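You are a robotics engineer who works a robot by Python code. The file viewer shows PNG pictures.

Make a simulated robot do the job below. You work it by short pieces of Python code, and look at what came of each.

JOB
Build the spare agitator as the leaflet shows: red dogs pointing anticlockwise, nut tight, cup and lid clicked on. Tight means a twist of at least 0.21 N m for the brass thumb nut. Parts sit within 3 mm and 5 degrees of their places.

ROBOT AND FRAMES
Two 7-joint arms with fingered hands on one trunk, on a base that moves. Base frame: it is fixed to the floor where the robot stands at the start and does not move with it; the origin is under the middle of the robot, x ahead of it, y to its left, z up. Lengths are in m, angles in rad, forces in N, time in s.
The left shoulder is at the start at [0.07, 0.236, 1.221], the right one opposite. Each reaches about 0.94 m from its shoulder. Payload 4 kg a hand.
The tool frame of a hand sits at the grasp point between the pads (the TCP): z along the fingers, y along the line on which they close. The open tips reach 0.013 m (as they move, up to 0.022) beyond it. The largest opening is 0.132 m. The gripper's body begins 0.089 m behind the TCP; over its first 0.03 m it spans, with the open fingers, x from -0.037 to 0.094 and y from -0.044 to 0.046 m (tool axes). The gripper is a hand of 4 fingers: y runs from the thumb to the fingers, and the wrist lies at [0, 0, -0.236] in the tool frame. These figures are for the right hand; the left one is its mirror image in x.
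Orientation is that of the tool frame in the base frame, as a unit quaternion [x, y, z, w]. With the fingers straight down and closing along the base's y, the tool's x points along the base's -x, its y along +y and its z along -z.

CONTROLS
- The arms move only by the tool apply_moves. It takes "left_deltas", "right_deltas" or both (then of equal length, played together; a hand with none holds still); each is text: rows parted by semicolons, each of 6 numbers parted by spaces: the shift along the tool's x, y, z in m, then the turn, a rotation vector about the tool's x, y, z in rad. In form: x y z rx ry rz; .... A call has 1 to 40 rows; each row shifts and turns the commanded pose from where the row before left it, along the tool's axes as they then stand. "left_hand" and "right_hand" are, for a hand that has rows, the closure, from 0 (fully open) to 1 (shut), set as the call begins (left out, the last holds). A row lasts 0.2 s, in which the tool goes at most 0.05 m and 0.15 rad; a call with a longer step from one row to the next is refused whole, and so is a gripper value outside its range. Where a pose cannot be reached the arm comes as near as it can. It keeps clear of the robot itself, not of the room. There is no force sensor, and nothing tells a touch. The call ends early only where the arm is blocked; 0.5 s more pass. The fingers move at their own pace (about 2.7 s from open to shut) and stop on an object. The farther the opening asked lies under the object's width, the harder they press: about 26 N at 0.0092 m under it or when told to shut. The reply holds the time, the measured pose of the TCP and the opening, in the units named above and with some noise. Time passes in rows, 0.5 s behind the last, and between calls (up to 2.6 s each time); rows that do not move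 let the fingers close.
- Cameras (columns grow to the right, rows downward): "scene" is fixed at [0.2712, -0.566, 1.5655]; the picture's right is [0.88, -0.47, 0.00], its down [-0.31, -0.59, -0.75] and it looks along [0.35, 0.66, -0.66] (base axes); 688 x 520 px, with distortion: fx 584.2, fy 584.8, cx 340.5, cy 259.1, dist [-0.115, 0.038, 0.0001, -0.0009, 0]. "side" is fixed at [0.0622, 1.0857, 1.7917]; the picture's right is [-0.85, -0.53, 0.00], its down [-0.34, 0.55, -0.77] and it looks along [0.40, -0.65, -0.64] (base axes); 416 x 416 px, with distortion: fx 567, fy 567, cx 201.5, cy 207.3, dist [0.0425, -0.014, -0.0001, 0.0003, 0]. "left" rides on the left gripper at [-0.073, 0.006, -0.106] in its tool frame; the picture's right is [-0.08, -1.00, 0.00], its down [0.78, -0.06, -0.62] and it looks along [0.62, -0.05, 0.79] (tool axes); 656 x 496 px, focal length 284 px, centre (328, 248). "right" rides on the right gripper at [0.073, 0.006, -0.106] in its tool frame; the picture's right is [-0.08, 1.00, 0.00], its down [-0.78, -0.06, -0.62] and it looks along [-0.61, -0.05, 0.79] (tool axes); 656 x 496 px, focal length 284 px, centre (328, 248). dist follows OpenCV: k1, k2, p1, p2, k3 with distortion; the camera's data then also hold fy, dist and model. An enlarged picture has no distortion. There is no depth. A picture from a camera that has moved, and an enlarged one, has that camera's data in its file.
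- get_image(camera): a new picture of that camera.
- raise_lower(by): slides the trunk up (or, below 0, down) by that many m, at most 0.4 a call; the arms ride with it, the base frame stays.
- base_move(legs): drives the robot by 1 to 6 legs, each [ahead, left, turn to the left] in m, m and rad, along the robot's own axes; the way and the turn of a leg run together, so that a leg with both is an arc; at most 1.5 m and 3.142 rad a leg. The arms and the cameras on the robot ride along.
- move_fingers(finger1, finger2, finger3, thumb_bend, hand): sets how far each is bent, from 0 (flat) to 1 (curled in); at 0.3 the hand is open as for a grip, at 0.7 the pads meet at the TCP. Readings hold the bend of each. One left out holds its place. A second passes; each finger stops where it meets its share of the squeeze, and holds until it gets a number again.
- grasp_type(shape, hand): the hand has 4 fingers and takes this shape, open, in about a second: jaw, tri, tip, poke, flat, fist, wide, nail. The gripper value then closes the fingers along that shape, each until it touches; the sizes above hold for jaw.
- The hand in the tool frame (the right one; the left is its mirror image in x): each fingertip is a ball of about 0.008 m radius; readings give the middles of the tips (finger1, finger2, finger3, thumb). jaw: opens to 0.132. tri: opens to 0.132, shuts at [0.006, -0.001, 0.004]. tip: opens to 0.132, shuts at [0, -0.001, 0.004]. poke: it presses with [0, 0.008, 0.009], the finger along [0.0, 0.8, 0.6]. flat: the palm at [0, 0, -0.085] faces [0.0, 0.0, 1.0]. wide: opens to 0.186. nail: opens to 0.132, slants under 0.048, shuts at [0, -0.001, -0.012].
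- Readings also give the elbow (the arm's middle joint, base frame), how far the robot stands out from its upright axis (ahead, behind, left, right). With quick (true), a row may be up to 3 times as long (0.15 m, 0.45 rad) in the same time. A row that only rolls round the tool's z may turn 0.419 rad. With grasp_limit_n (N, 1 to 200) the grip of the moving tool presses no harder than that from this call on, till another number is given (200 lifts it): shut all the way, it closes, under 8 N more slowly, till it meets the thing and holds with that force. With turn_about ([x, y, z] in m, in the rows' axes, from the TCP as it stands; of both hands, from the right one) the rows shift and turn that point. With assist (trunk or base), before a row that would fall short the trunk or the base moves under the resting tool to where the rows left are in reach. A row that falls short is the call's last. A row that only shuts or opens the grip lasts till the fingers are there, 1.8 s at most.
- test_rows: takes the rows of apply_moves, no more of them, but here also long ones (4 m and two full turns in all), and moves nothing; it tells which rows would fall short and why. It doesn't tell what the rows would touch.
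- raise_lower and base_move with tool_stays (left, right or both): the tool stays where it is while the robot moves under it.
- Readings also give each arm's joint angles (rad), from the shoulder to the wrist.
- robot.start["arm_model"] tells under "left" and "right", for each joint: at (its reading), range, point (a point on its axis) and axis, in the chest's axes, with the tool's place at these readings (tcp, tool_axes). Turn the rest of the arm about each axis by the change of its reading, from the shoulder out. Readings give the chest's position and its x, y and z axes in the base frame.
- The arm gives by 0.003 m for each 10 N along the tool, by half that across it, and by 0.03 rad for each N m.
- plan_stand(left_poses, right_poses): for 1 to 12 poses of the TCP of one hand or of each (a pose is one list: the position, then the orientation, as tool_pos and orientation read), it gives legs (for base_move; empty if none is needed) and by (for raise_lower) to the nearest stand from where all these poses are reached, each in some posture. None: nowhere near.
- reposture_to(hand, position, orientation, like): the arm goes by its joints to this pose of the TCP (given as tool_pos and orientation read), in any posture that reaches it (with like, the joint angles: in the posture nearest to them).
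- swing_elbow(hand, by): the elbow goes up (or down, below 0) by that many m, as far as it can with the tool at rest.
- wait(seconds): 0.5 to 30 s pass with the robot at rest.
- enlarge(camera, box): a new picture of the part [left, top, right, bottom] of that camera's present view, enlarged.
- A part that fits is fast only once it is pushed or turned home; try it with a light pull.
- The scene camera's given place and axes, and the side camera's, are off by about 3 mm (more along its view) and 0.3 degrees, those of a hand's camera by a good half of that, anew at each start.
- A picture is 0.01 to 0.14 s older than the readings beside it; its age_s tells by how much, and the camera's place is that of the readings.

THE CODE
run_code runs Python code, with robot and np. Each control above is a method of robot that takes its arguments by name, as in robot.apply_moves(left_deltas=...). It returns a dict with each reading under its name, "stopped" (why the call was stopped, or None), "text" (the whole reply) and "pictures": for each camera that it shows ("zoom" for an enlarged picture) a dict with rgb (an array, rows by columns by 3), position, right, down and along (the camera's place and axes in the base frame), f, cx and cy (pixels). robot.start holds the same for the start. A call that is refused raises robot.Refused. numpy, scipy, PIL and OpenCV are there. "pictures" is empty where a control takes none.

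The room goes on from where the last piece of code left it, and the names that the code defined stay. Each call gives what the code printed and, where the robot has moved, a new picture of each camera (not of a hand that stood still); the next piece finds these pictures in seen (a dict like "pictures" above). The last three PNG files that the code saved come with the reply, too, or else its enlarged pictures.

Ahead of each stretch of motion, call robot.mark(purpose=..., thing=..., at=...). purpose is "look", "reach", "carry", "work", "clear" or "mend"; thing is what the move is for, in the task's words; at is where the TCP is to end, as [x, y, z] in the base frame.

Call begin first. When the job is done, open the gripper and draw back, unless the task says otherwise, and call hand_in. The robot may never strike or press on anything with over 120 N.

Request:
begin()

```text
The code runs in /workdir/runs/start0.
time_s: 0.0
left_tool_pos: [0.3964, 0.3914, 1.0953]
left_orientation: [-0.001, 1.0, 0.0, 0.0]
left_grip_width: 0.1318
left_shape: jaw
left_bend: [0.3, 0.3, 0.3, 0.3]
left_fingertips: [[-0.0238, 0.0738, 0.0056], [0.0006, 0.0749, 0.005], [0.0232, 0.0744, 0.0045], [0.0001, -0.0756, 0.0038]]
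left_joint angles: [-0.073, 2.293, 0.237, 2.15, -1.216, 0.653, -2.323]
left_elbow: [0.1189, 0.4902, 1.4545]
right_tool_pos: [0.4105, 0.0098, 1.1686]
right_orientation: [0.001, 1.0, -0.001, -0.001]
right_grip_width: 0.1318
right_shape: jaw
right_bend: [0.3, 0.3, 0.3, 0.3]
right_fingertips: [[0.0231, 0.0738, 0.0055], [0.0003, 0.0736, 0.005], [-0.0234, 0.0742, 0.0043], [0.0005, -0.0755, 0.0046]]
right_joint angles: [2.356, 0.197, -1.663, 1.791, -1.461, 0.763, 1.6]
right_elbow: [0.3177, -0.2772, 1.4616]
trunk travel left (down, up): [-0.7, 0.24]
robot x, y, heading: [0.0017, -0.0003, -0.001]
stands out: [0.497, 0.288, 0.578, 0.326]
chest position: [0.0033, 0.0019, 1.2194]
chest axes: [[1.0, 0.0, -0.0027], [0.0, 1.0, -0.0014], [0.0027, 0.0014, 1.0]]
at 0 s; pictures: scene, right, left, side
```

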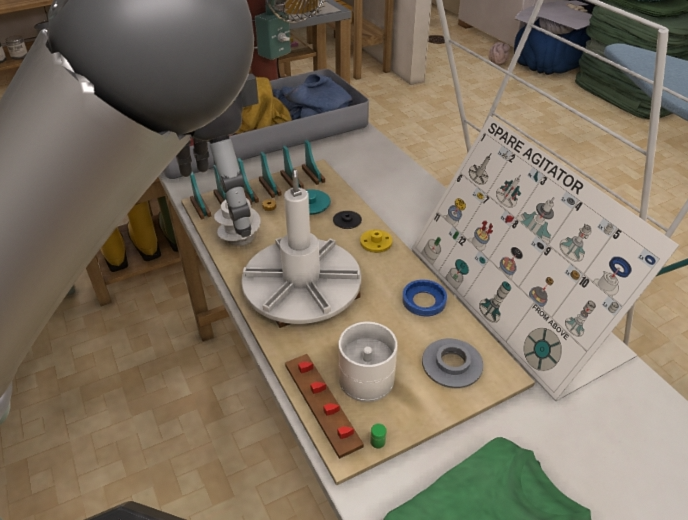

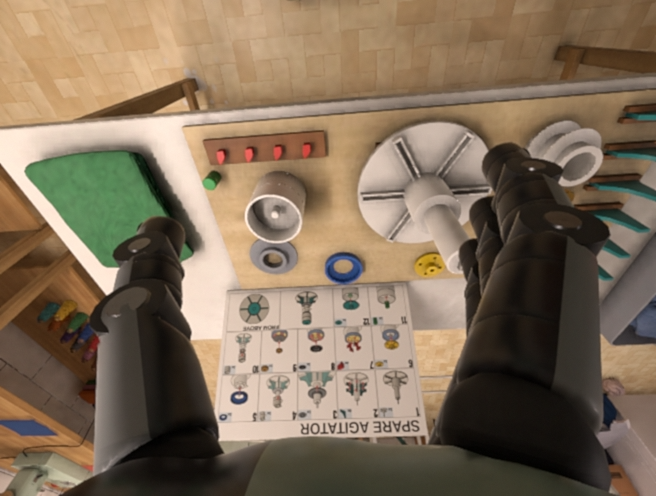

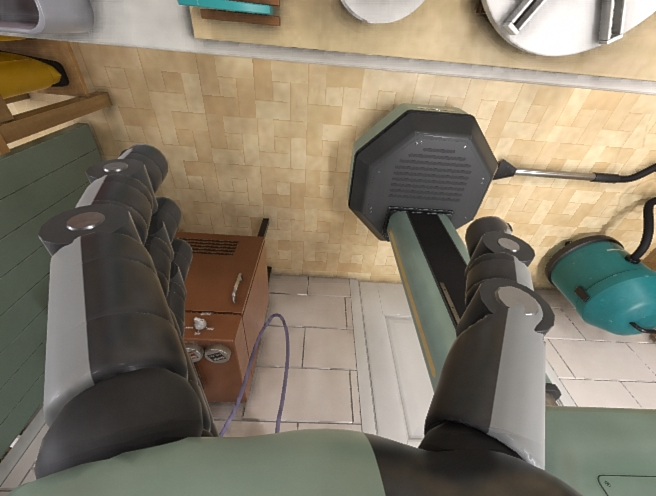

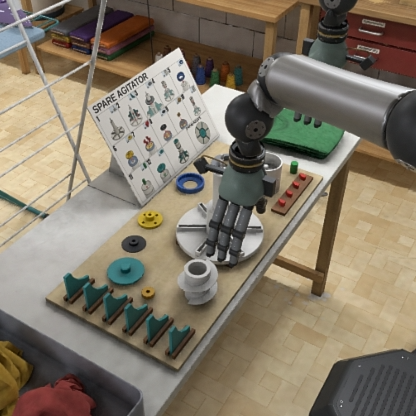

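```python
from PIL import Image
import cv2
def save(p,name):
    Image.fromarray(np.asarray(p['rgb']).astype(np.uint8)).save(name)
r=robot.enlarge(camera='scene',box=[410,105,680,405])
z=r['pictures']['zoom']; print({k:(v if k!='rgb' else v.shape) for k,v in z.items()})
save(z,'leaf.png')
print(robot.start.keys())
print(robot.start['arm_model'])
print({k:(v if k!='rgb' else v.shape) for k,v in robot.start['pictures']['scene'].items()})
```

```text
{'position': array([ 0.2712, -0.566 ,  1.5655]), 'right': array([ 0.8845, -0.4666,  0.    ]), 'down': array([-0.3097, -0.5871, -0.748 ]), 'along': array([ 0.349 ,  0.6616, -0.6637]), 'f': 961.1, 'cx': 74.2, 'cy': 265.1, 'age_s': 0.025, 'rgb': (516, 688, 3)}
dict_keys(['stopped', 'text', 'time_s', 'left_tool_pos', 'left_orientation', 'left_grip_width', 'left_shape', 'left_bend', 'left_fingertips', 'left_joint angles', 'left_elbow', 'right_tool_pos', 'right_orientation', 'right_grip_width', 'right_shape', 'right_bend', 'right_fingertips', 'right_joint angles', 'right_elbow', 'trunk travel left (down, up)', 'robot x, y, heading', 'stands out', 'chest position', 'chest axes', 'pictures', 'arm_model'])
{'left': {'at': [-0.07261, 2.29389, 0.23649, 2.15042, -1.21737, 0.65363, -2.32321], 'range': [[-1.15192, 2.96706], [-0.40143, 2.56563], [-2.56563, 2.56563], [0.03491, 2.51327], [-1.46608, 1.46608], [-2.00713, 2.00713], [-3.00197, 3.00197]], 'point': [[0.0668, 0.1605, 0.0007], [0.0668, 0.2337, 0.0008], [0.0716, 0.3118, 0.0697], [0.1136, 0.489, 0.2338], [0.3548, 0.3547, 0.1767], [0.3899, 0.3875, 0.1146], [0.3902, 0.3876, 0.0596]], 'axis': [[0.0, -1.0, -0.0014], [0.9976, 0.0001, -0.0698], [-0.0462, -0.7488, -0.6611], [0.1829, 0.6443, -0.7426], [-0.5766, -0.5415, -0.6118], [-0.6838, 0.7297, -0.0015], [-0.0045, -0.0022, 1.0]], 'slides': [False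, False, False, False, False, False, False], 'tcp': [0.391, 0.388, -0.1217], 'tool_axes': [[-1.0, -0.0005, -0.0045], [-0.0005, 1.0, 0.0022], [0.0045, 0.0022, -1.0]]}, 'right': {'at': [2.3555, 0.1967, -1.66243, 1.79001, -1.46014, 0.76323, 1.60117], 'range': [[-1.15192, 2.96706], [-0.40143, 2.56563], [-2.56563, 2.56563], [0.03491, 2.51327], [-1.46608, 1.46608], [-2.00713, 2.00713], [-3.00197, 3.00197]], 'point': [[0.0668, -0.164, 0.0002], [0.0668, -0.2373, 0.0001], [0.1389, -0.2577, 0.0725], [0.3135, -0.2748, 0.2437], [0.3493, 0.0048, 0.2436], [0.4037, 0.0065, 0.1871], [0.4039, 0.0066, 0.1321]], 'axis': [[0.0, -1.0, -0.0014], [0.7084, 0.001, -0.7058], [0.6922, -0.1964, 0.6945], [-0.6928, 0.0888, 0.7156], [0.7196, 0.0206, 0.6941], [-0.0299, 0.9996, 0.0014], [0.0038, 0.0015, -1.0]], 'slides': [False, False, False, False, False, False, False], 'tcp': [0.4046, 0.0069, -0.0492], 'tool_axes': [[-1.0, 0.0004, -0.0038], [0.0004, 1.0, 0.0015], [0.0038, 0.0015, -1.0]]}}
{'position': array([ 0.2712, -0.566 ,  1.5655]), 'right': array([ 0.8845, -0.4666,  0.    ]), 'down': array([-0.3097, -0.5871, -0.748 ]), 'along': array([ 0.349 ,  0.6616, -0.6637]), 'f': 584.2, 'cx': 340.5, 'cy': 259.1, 'fy': 584.8, 'dist': array([-1.15e-01,  3.80e-02,  1.00e-04, -9.00e-04,  0.00e+00]), 'model': 'radial', 'age_s': 0.025, 'rgb': (520, 688, 3)}
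at 0 s; pictures: leaf.png
```

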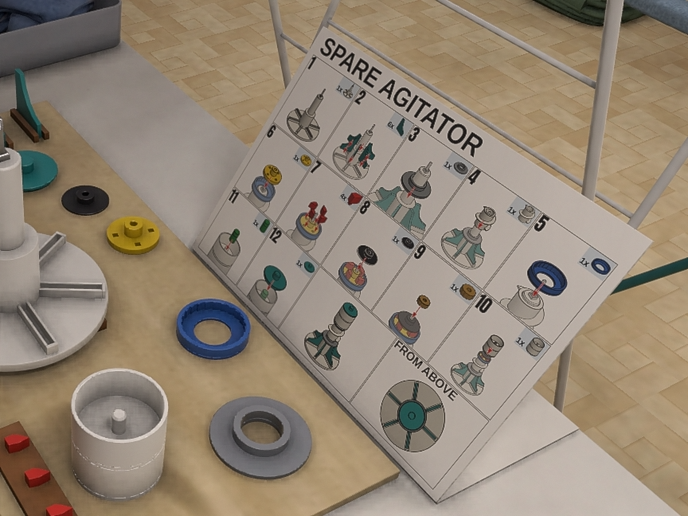

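```python
def zoom(cam,box,name=None):
    r=robot.enlarge(camera=cam,box=[int(b) for b in box])
    z=r['pictures']['zoom']
    if name: save(z,name)
    return z
z1=zoom('scene',[450,125,565,215],'a.png')
z2=zoom('scene',[535,165,650,255],'b.png')
z3=zoom('scene',[425,185,540,275],'c.png')
```

```text
at 0 s; pictures: a.png, b.png, c.png
```

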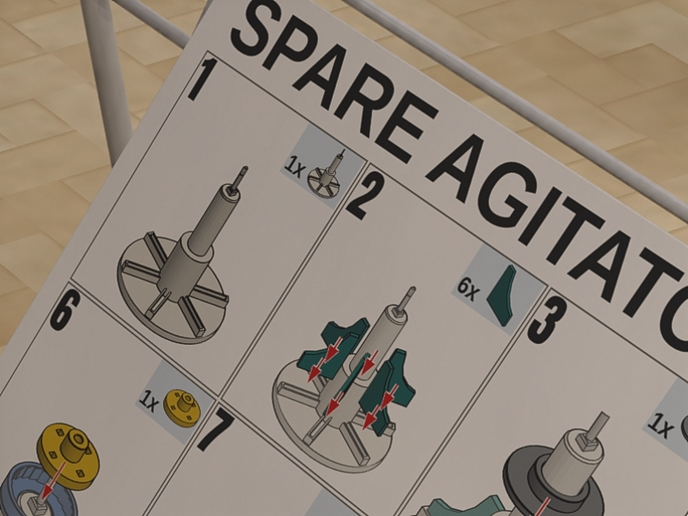

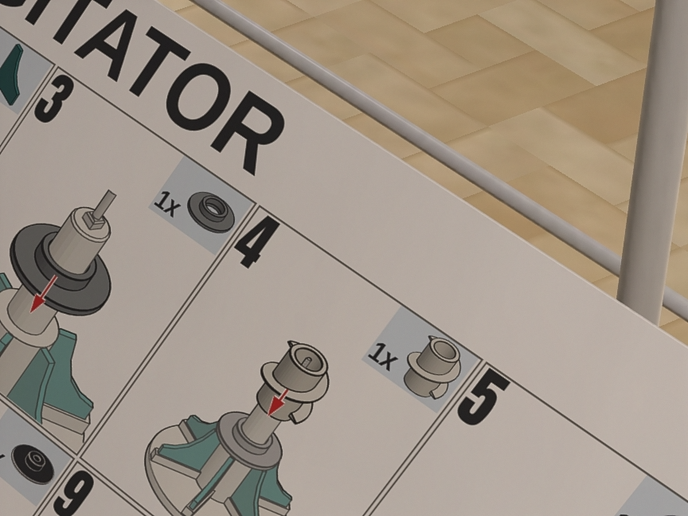

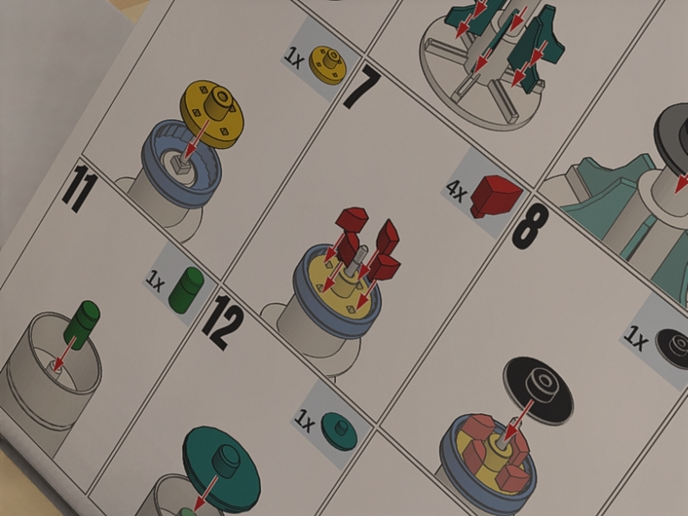

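```python
z1=zoom('scene',[560,235,675,325],'a.png')
z2=zoom('scene',[500,260,615,350],'b.png')
z3=zoom('scene',[425,245,540,335],'c.png')
```

```text
at 0 s; pictures: a.png, b.png, c.png
```

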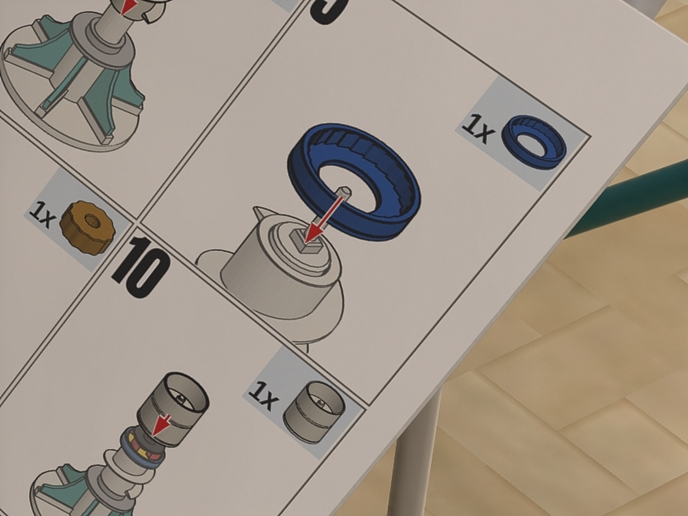

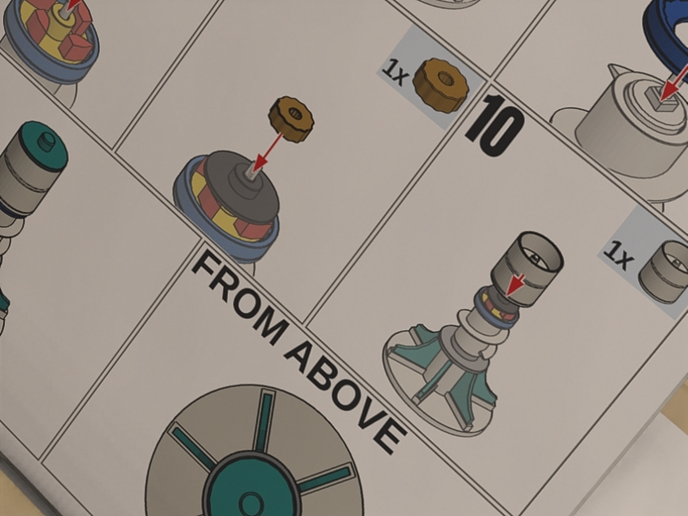

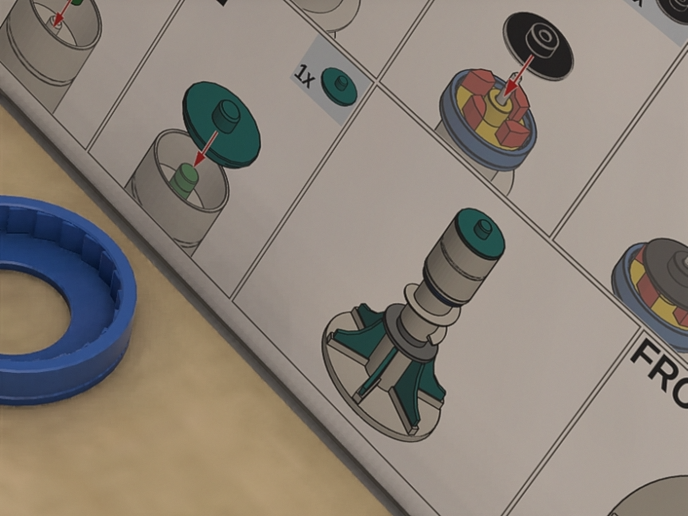

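```python
z1=zoom('scene',[490,300,605,390],'a.png')
z2=zoom('scene',[460,205,520,255],'b.png')
z3=zoom('scene',[485,235,545,285],'c.png')
```

```text
at 0 s; pictures: a.png, b.png, c.png
```

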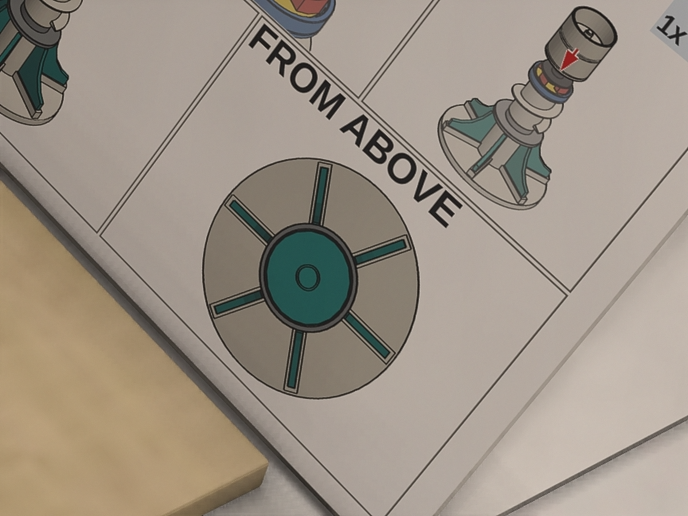

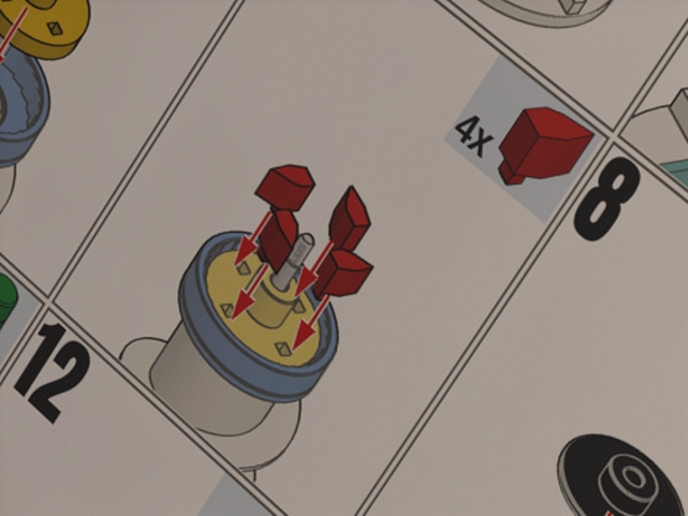

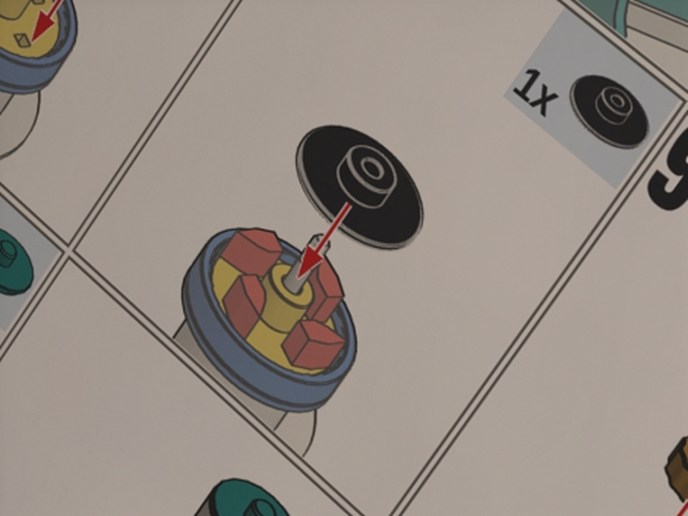

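```python
z1=zoom('scene',[230,160,400,330],'a.png')
z2=zoom('scene',[275,315,425,465],'b.png')
z3=zoom('scene',[170,130,330,250],'c.png')
```

```text
at 0 s; pictures: a.png, b.png, c.png
```

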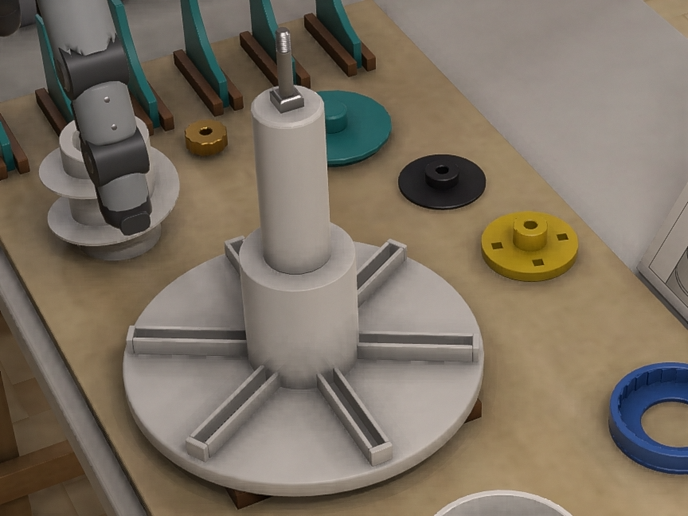

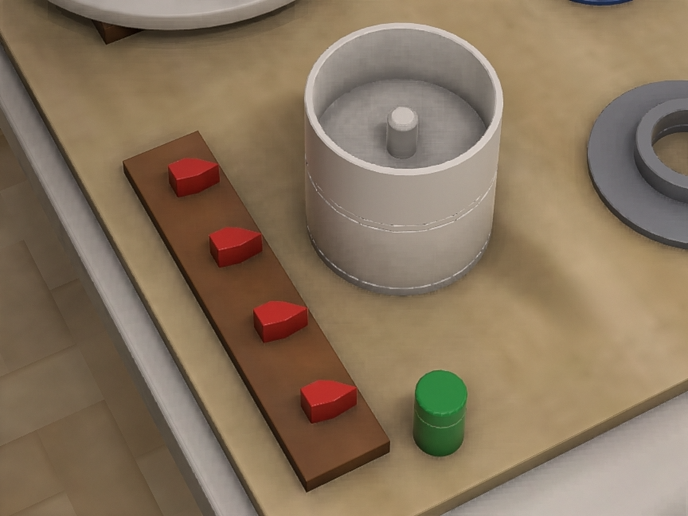

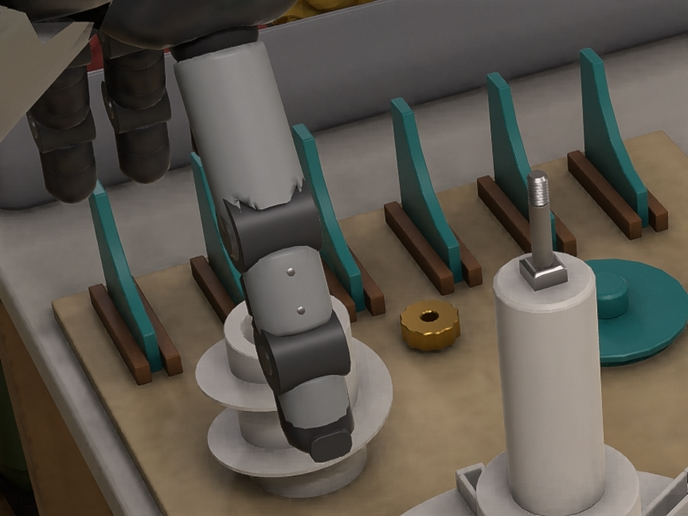

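```python
z1=zoom('side',[50,245,205,375],'a.png')
z2=zoom('side',[100,150,260,310],'b.png')
z3=zoom('right',[190,110,390,290],'c.png')
```

```text
at 0 s; pictures: a.png, b.png, c.png
```

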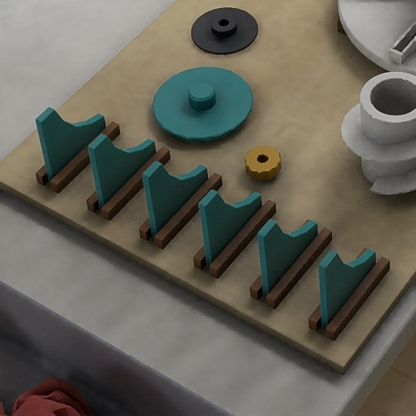

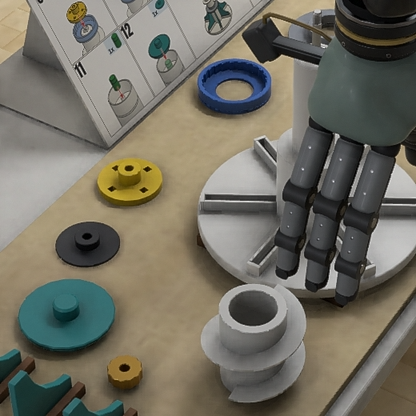

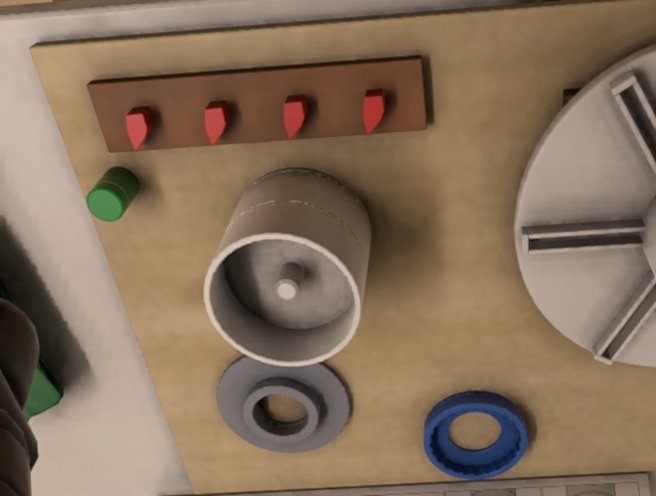

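```python
lib = r'''
import numpy as np, cv2, pickle, os
from PIL import Image
from scipy.spatial.transform import Rotation as Rot
from scipy.optimize import least_squares
np.set_printoptions(precision=4,suppress=True,linewidth=160)
def save(p,name):
    a=p['rgb'] if isinstance(p,dict) else p
    Image.fromarray(np.asarray(a).astype(np.uint8)).save(name)
def camR(c):
    R=np.array([c['right'],c['down'],c['along']],float)
    u,s,vt=np.linalg.svd(R); return u@vt
def proj(c,P):
    P=np.atleast_2d(np.asarray(P,float))
    q=(P-np.asarray(c['position']))@camR(c).T
    x=q[:,0]/q[:,2]; y=q[:,1]/q[:,2]
    if c.get('dist') is not None:
        k1,k2,p1,p2,k3=c['dist']; r2=x*x+y*y; d=1+k1*r2+k2*r2**2+k3*r2**3
        x,y=x*d+2*p1*x*y+p2*(r2+2*x*x), y*d+p1*(r2+2*y*y)+2*p2*x*y
    return np.c_[c['f']*x+c['cx'], c.get('fy',c['f'])*y+c['cy']]
def ray(c,uv):
    uv=np.atleast_2d(np.asarray(uv,float))
    x=(uv[:,0]-c['cx'])/c['f']; y=(uv[:,1]-c['cy'])/c.get('fy',c['f'])
    if c.get('dist') is not None:
        q=cv2.undistortPoints(np.c_[x,y].reshape(-1,1,2),np.eye(3),np.asarray(c['dist'],float)).reshape(-1,2)
        x,y=q[:,0],q[:,1]
    d=np.c_[x,y,np.ones(len(x))]@camR(c)
    return d/np.linalg.norm(d,axis=1)[:,None]
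def onz(c,uv,z):
    d=ray(c,uv); o=np.asarray(c['position'])
    return (o+d*((z-o[2])/d[:,2])[:,None]).squeeze()
def tri(*obs):
    A=np.zeros((3,3));b=np.zeros(3)
    for c,uv in obs:
        d=ray(c,uv)[0];M=np.eye(3)-np.outer(d,d);A+=M;b+=M@np.asarray(c['position'])
    P=np.linalg.solve(A,b)
    e=[float(np.linalg.norm(np.cross(ray(c,uv)[0],P-np.asarray(c['position'])))) for c,uv in obs]
    return P,np.array(e)
def circ(cx,cy,z,r,n=72,a0=0,a1=360):
    a=np.radians(np.linspace(a0,a1,n)); return np.c_[cx+r*np.cos(a),cy+r*np.sin(a),np.full(n,z)]
def draw(c,curves,name=None,scale=1,col=(0,255,0),img=None):
    im=np.ascontiguousarray(np.asarray(c['rgb']).astype(np.uint8)).copy() if img is None else img
    if scale!=1 and img is None: im=cv2.resize(im,None,fx=scale,fy=scale,interpolation=cv2.INTER_CUBIC)
    for P in curves:
        uv=(proj(c,P)+0.5)*scale-0.5
        if len(uv)==1:
            cv2.drawMarker(im,tuple(int(round(v)) for v in uv[0]),col,cv2.MARKER_CROSS,7,1)
        else:
            cv2.polylines(im,[np.round(uv*16).astype(np.int32)],False,col,1,cv2.LINE_AA,4)
    if name: save(im,name)
    return im
def grid(c,name,step=50,scale=1,box=None):
    im=np.asarray(c['rgb']).astype(np.uint8).copy()
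    x0=y0=0
    if box is not None:
        x0,y0,x1,y1=box; im=im[y0:y1,x0:x1]
    im=cv2.resize(im,None,fx=scale,fy=scale,interpolation=cv2.INTER_CUBIC)
    h,w=im.shape[:2]
    for x in range(0,2000,step):
        X=int((x-x0+0.5)*scale-0.5)
        if 0<=X<w:
            for y in range(0,2000,step):
                Y=int((y-y0+0.5)*scale-0.5)
                if 0<=Y<h: cv2.drawMarker(im,(X,Y),(255,0,255),cv2.MARKER_CROSS,5,1)
            cv2.putText(im,str(x),(X+2,10),cv2.FONT_HERSHEY_SIMPLEX,0.35,(255,255,0),1)
    for y in range(0,2000,step):
        Y=int((y-y0+0.5)*scale-0.5)
        if 0<=Y<h: cv2.putText(im,str(y),(1,Y-2),cv2.FONT_HERSHEY_SIMPLEX,0.35,(255,255,0),1)
    if name: save(im,name)
    return im
'''
open('lib.py','w').write(lib); exec(lib)
def zoom(cam,box,name=None):
    r=robot.enlarge(camera=cam,box=[int(b) for b in box])
    z=r['pictures']['zoom']
    if name: save(z,name)
    return z
S0=robot.start['pictures']
sc,sd,rc=S0['scene'],S0['side'],S0['right']
# rough triangulation
print('board near-right corner',tri((sc,(337,476)),(rc,(184,126))))
print('board far-right',tri((sc,(533,381)),(rc,(243,291))))
print('green top',tri((sc,(379,429)),(rc,(209,184)),(sd,(294,163))))
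print('yellow',tri((sc,(377,234)),(rc,(431,267)),(sd,(150,215))))
print('nut',tri((sc,(269,203)),(sd,(148,292))))
print('black',tri((sc,(347,215)),(sd,(134,241))))
print('bolt',tri((sc,(295,171)),(rc,(478,283))))
A=zoom('scene',[240,160,355,250],'a.png')
B=zoom('right',[345,110,505,290],'b.png')
C=zoom('right',[500,90,656,290],'c.png')
```

```text
board near-right corner (array([ 0.4468, -0.2153,  0.8166]), array([0.0041, 0.0041]))
board far-right (array([ 0.8024, -0.2185,  0.818 ]), array([0.0034, 0.0034]))
green top (array([ 0.532 , -0.1924,  0.8421]), array([0.0019, 0.0051, 0.0053]))
yellow (array([0.7609, 0.203 , 0.8266]), array([0.0012, 0.0035, 0.0043]))
nut (array([0.6158, 0.4146, 0.8186]), array([0.0031, 0.0031]))
black (array([0.7441, 0.2969, 0.8192]), array([0.0027, 0.0027]))
bolt (array([0.5736, 0.1633, 1.0541]), array([0.001, 0.001]))
at 0 s; pictures: a.png, b.png, c.png
```

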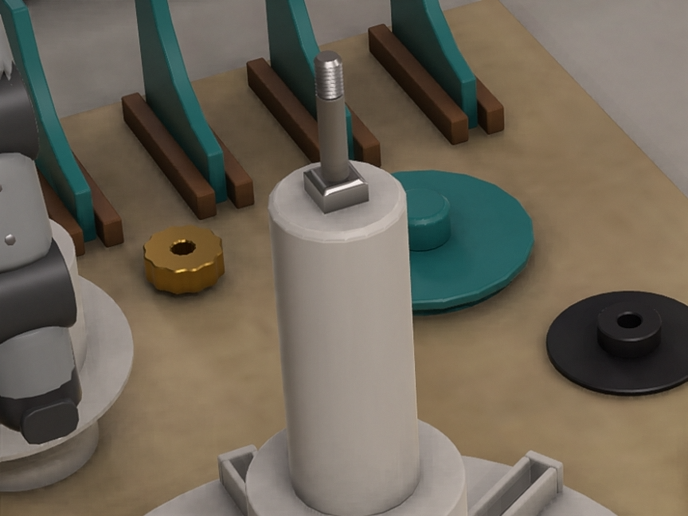

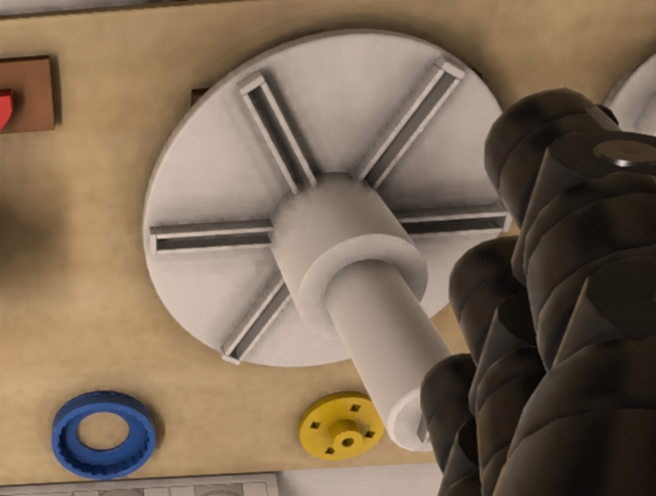

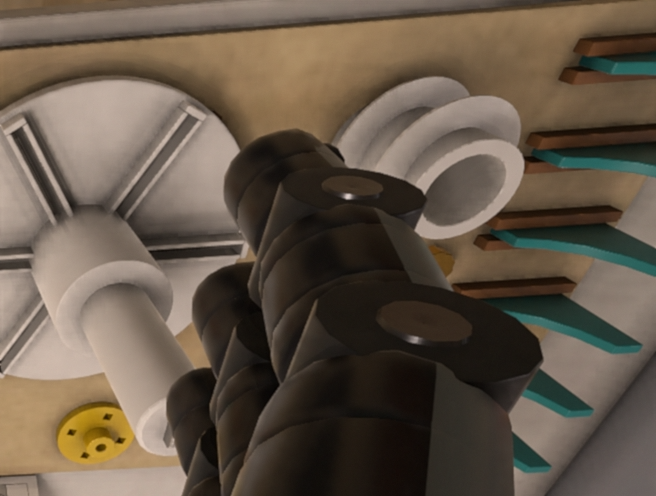

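```python
import time
t=time.time()
for i in range(6):
    r=robot.get_image(camera='right')
    p=r['pictures']['right']
    print(r.get('time_s'),r.get('right_tool_pos'),r.get('right_orientation'),p['position'],p['along'],p['right'])
print(time.time()-t)
print(r['text']); print(r.keys())
print(os.cpu_count())
```

```text
None None None [0.3382 0.0162 1.2761] [ 0.6144 -0.049  -0.7875] [ 0.0768  0.9971 -0.002 ]
None None None [0.3382 0.0162 1.2761] [ 0.6144 -0.049  -0.7875] [ 0.0768  0.9971 -0.002 ]
None None None [0.3382 0.0162 1.2761] [ 0.6144 -0.049  -0.7875] [ 0.0768  0.9971 -0.002 ]
None None None [0.3382 0.0162 1.2761] [ 0.6144 -0.049  -0.7875] [ 0.0768  0.9971 -0.002 ]
None None None [0.3382 0.0162 1.2761] [ 0.6144 -0.049  -0.7875] [ 0.0768  0.9971 -0.002 ]
None None None [0.3382 0.0162 1.2761] [ 0.6144 -0.049  -0.7875] [ 0.0768  0.9971 -0.002 ]
4.733062267303467
taken
dict_keys(['stopped', 'text', 'taken', 'pictures'])
2
at 0 s; pictures: none, as the robot has not moved
```

```python
SZ={'scene':(688,520),'side':(416,416),'left':(656,496),'right':(656,496)}
def zat(cam,P,k=6,name=None,base=None):
    c=base if base is not None else (S0[cam] if cam in('scene','side') else robot.get_image(camera=cam)['pictures'][cam])
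    u,v=proj(c,P)[0]; W,H=SZ[cam]; w,h=W/k,H/k
    l=min(max(u-w/2,0),W-w); t=min(max(v-h/2,0),H-h)
    z=zoom(cam,[round(l),round(t),round(l+w),round(t+h)],name); z['cam']=cam
    return z
def mosaic(cam,box,k=6):
    # high-res undistorted mosaic
    c=S0[cam] if cam in('scene','side') else robot.get_image(camera=cam)['pictures'][cam]
    W,H=SZ[cam]; w,h=int(W/k),int(H/k)
    tiles=[]
    for t in np.arange(box[1],box[3],h-10):
        for l in np.arange(box[0],box[2],w-10):
            l2=min(l,W-w);t2=min(t,H-h)
            tiles.append(zoom(cam,[l2,t2,l2+w,t2+h]))
    f=c['f']*k
    xs=[];ys=[]
    for z in tiles:
        hh,ww=z['rgb'].shape[:2]
        xs+= [(0-z['cx'])/z['f']*f,(ww-1-z['cx'])/z['f']*f]; ys+=[(0-z['cy'])/z['f']*f,(hh-1-z['cy'])/z['f']*f]
    x0,y0=np.floor(min(xs)),np.floor(min(ys)); Wm,Hm=int(max(xs)-x0)+1,int(max(ys)-y0)+1
    acc=np.zeros((Hm,Wm,3),np.float32); wt=np.zeros((Hm,Wm),np.float32)
    for z in tiles:
        hh,ww=z['rgb'].shape[:2]; s=f/z['f']
        M=np.array([[s,0,-z['cx']*s-x0],[0,s,-z['cy']*s-y0]])
        m=np.minimum.outer(np.minimum(np.arange(hh),np.arange(hh)[::-1]),np.minimum(np.arange(ww),np.arange(ww)[::-1])).astype(np.float32)**2
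        wm=cv2.warpAffine(m,M,(Wm,Hm))
        acc+=cv2.warpAffine(z['rgb'].astype(np.float32),M,(Wm,Hm),flags=cv2.INTER_CUBIC,borderMode=cv2.BORDER_REPLICATE)*wm[...,None]; wt+=wm
    rgb=np.clip(acc/np.maximum(wt,1e-6)[...,None],0,255).astype(np.uint8)
    z=tiles[0]
    return dict(position=z['position'],right=z['right'],down=z['down'],along=z['along'],f=f,cx=-x0,cy=-y0,rgb=rgb,cam=cam)
t=time.time()
Msc=mosaic('scene',[170,135,540,480]); print(time.time()-t,Msc['rgb'].shape)
Msd=mosaic('side',[40,150,330,375]); print(time.time()-t,Msd['rgb'].shape)
pickle.dump((Msc,Msd),open('mos0.pkl','wb'))
save(Msc,'Msc.png'); save(Msd,'Msd.png')
```

```text
44.05929660797119 (2401, 2678, 3)
68.84427618980408 (1472, 1826, 3)
at 0 s; pictures: Msd.png
```

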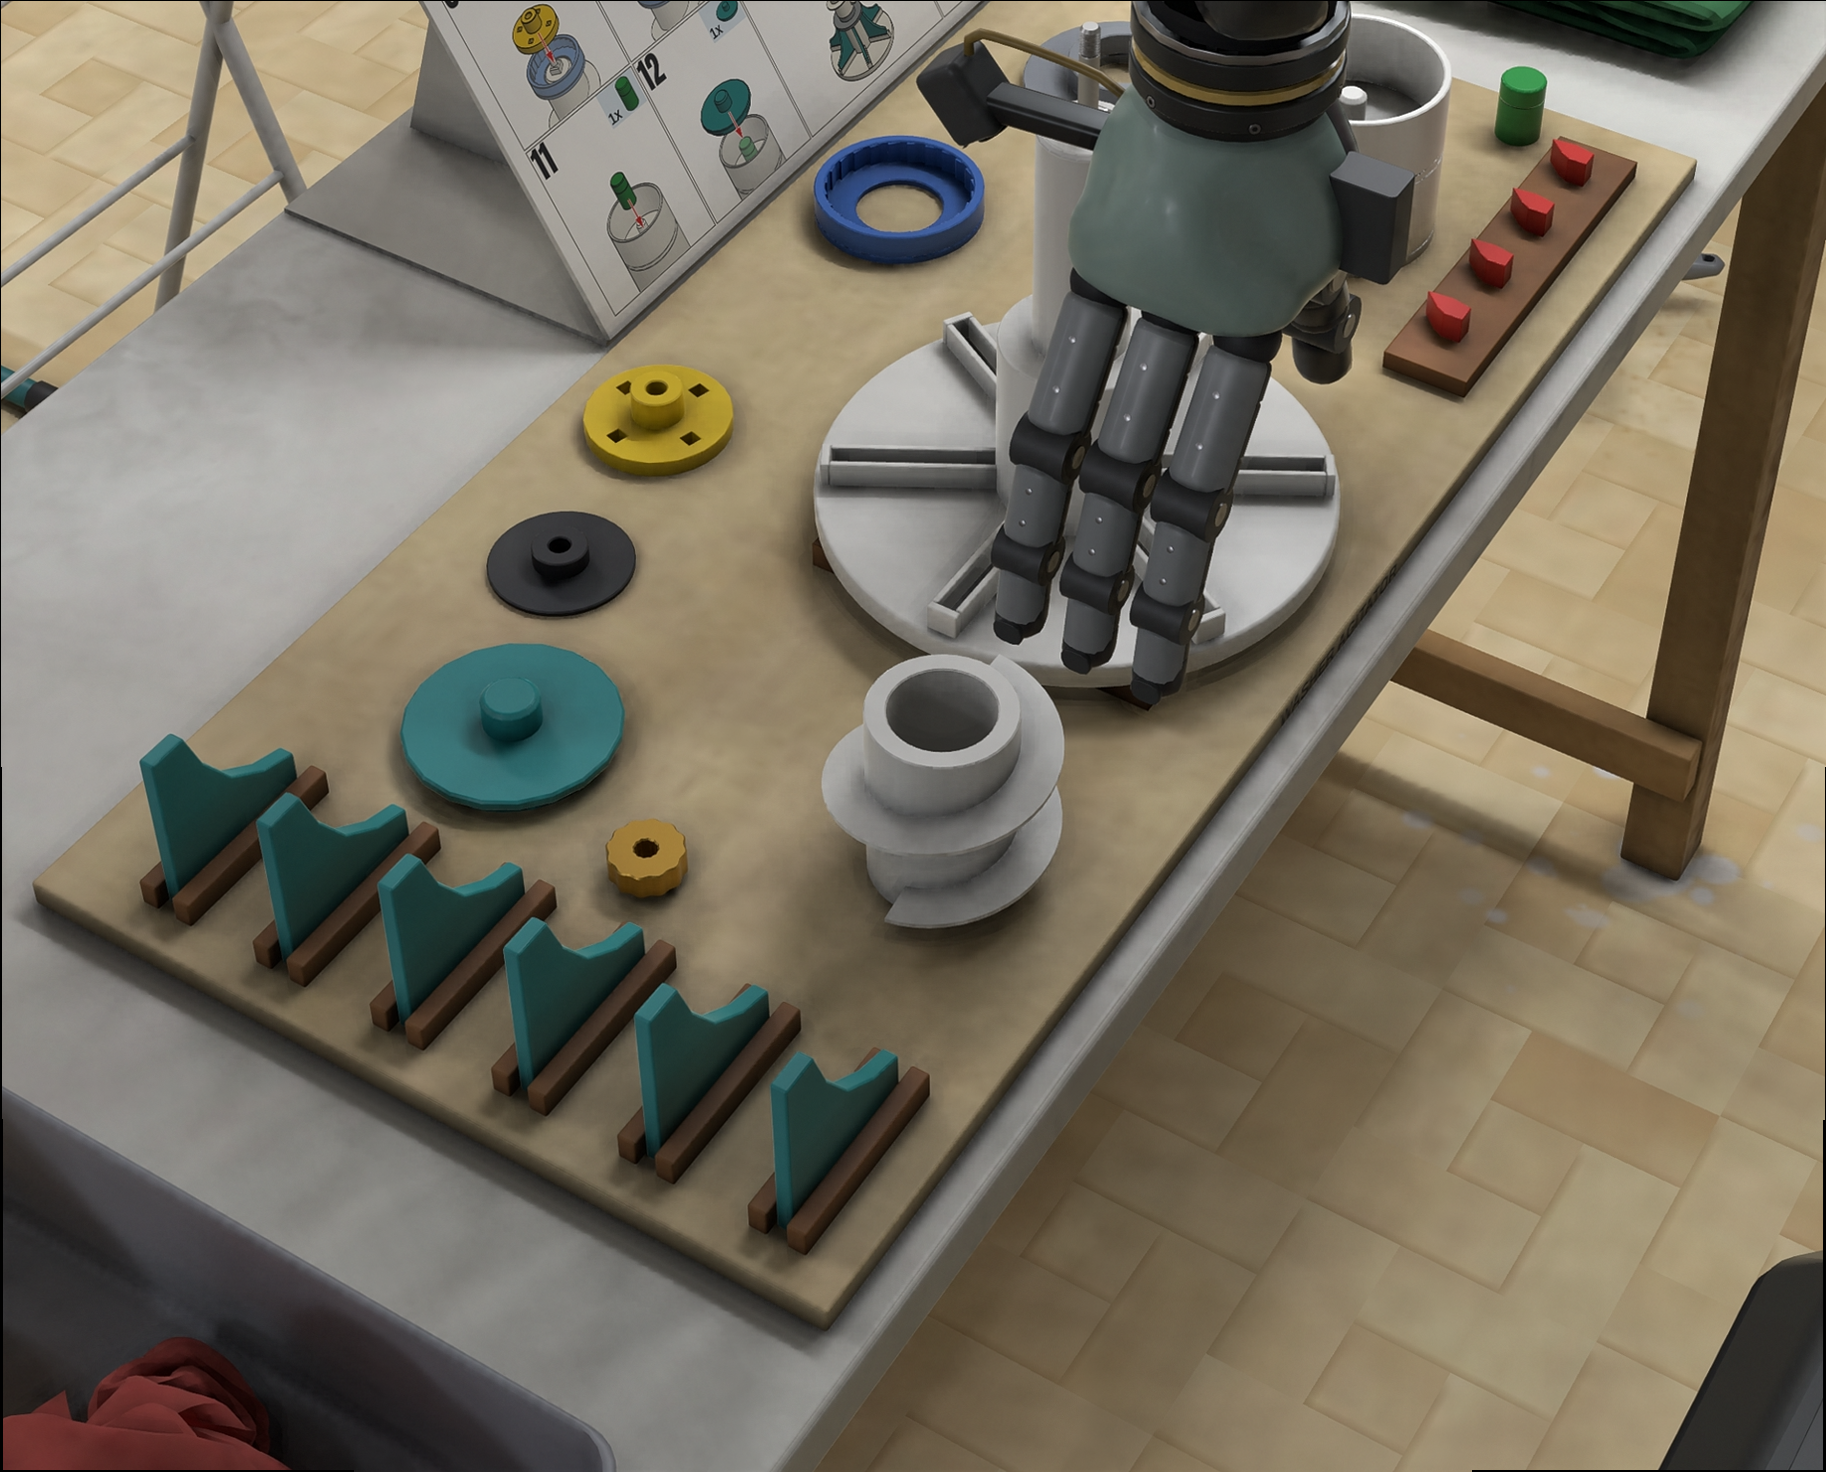

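```python
Mr=mosaic('right',[175,95,650,300],k=4); print(Mr['rgb'].shape)
Ml=mosaic('left',[170,0,650,60],k=4); print(Ml['rgb'].shape)
pickle.dump((Msc,Msd,Mr,Ml),open('mos0.pkl','wb'))
def crop(c,box,s=1):
    d=dict(c); x0,y0,x1,y1=[int(v) for v in box]
    x0=max(x0,0);y0=max(y0,0)
    d['rgb']=c['rgb'][y0:y1,x0:x1]; d['cx']=c['cx']-x0; d['cy']=c['cy']-y0
    if s!=1:
        d['rgb']=cv2.resize(np.ascontiguousarray(d['rgb']),None,fx=s,fy=s,interpolation=cv2.INTER_CUBIC if s>1 else cv2.INTER_AREA)
        d['f']=c['f']*s; d['cx']=(d['cx']+0.5)*s-0.5; d['cy']=(d['cy']+0.5)*s-0.5
        if 'fy' in c: d['fy']=c['fy']*s
    return d
Sa=crop(Msc,[0,0,1500,1250]); Sb=crop(Msc,[650,900,2350,2200])
def savej(c,name):
    a=c['rgb'] if isinstance(c,dict) else c
    Image.fromarray(a).save(name)
save(Sa,'a.png'); save(Sb,'b.png'); save(Mr,'c.png')
```

```text
(953, 1925, 3)
(496, 1945, 3)
at 0 s; pictures: a.png, b.png, c.png
```

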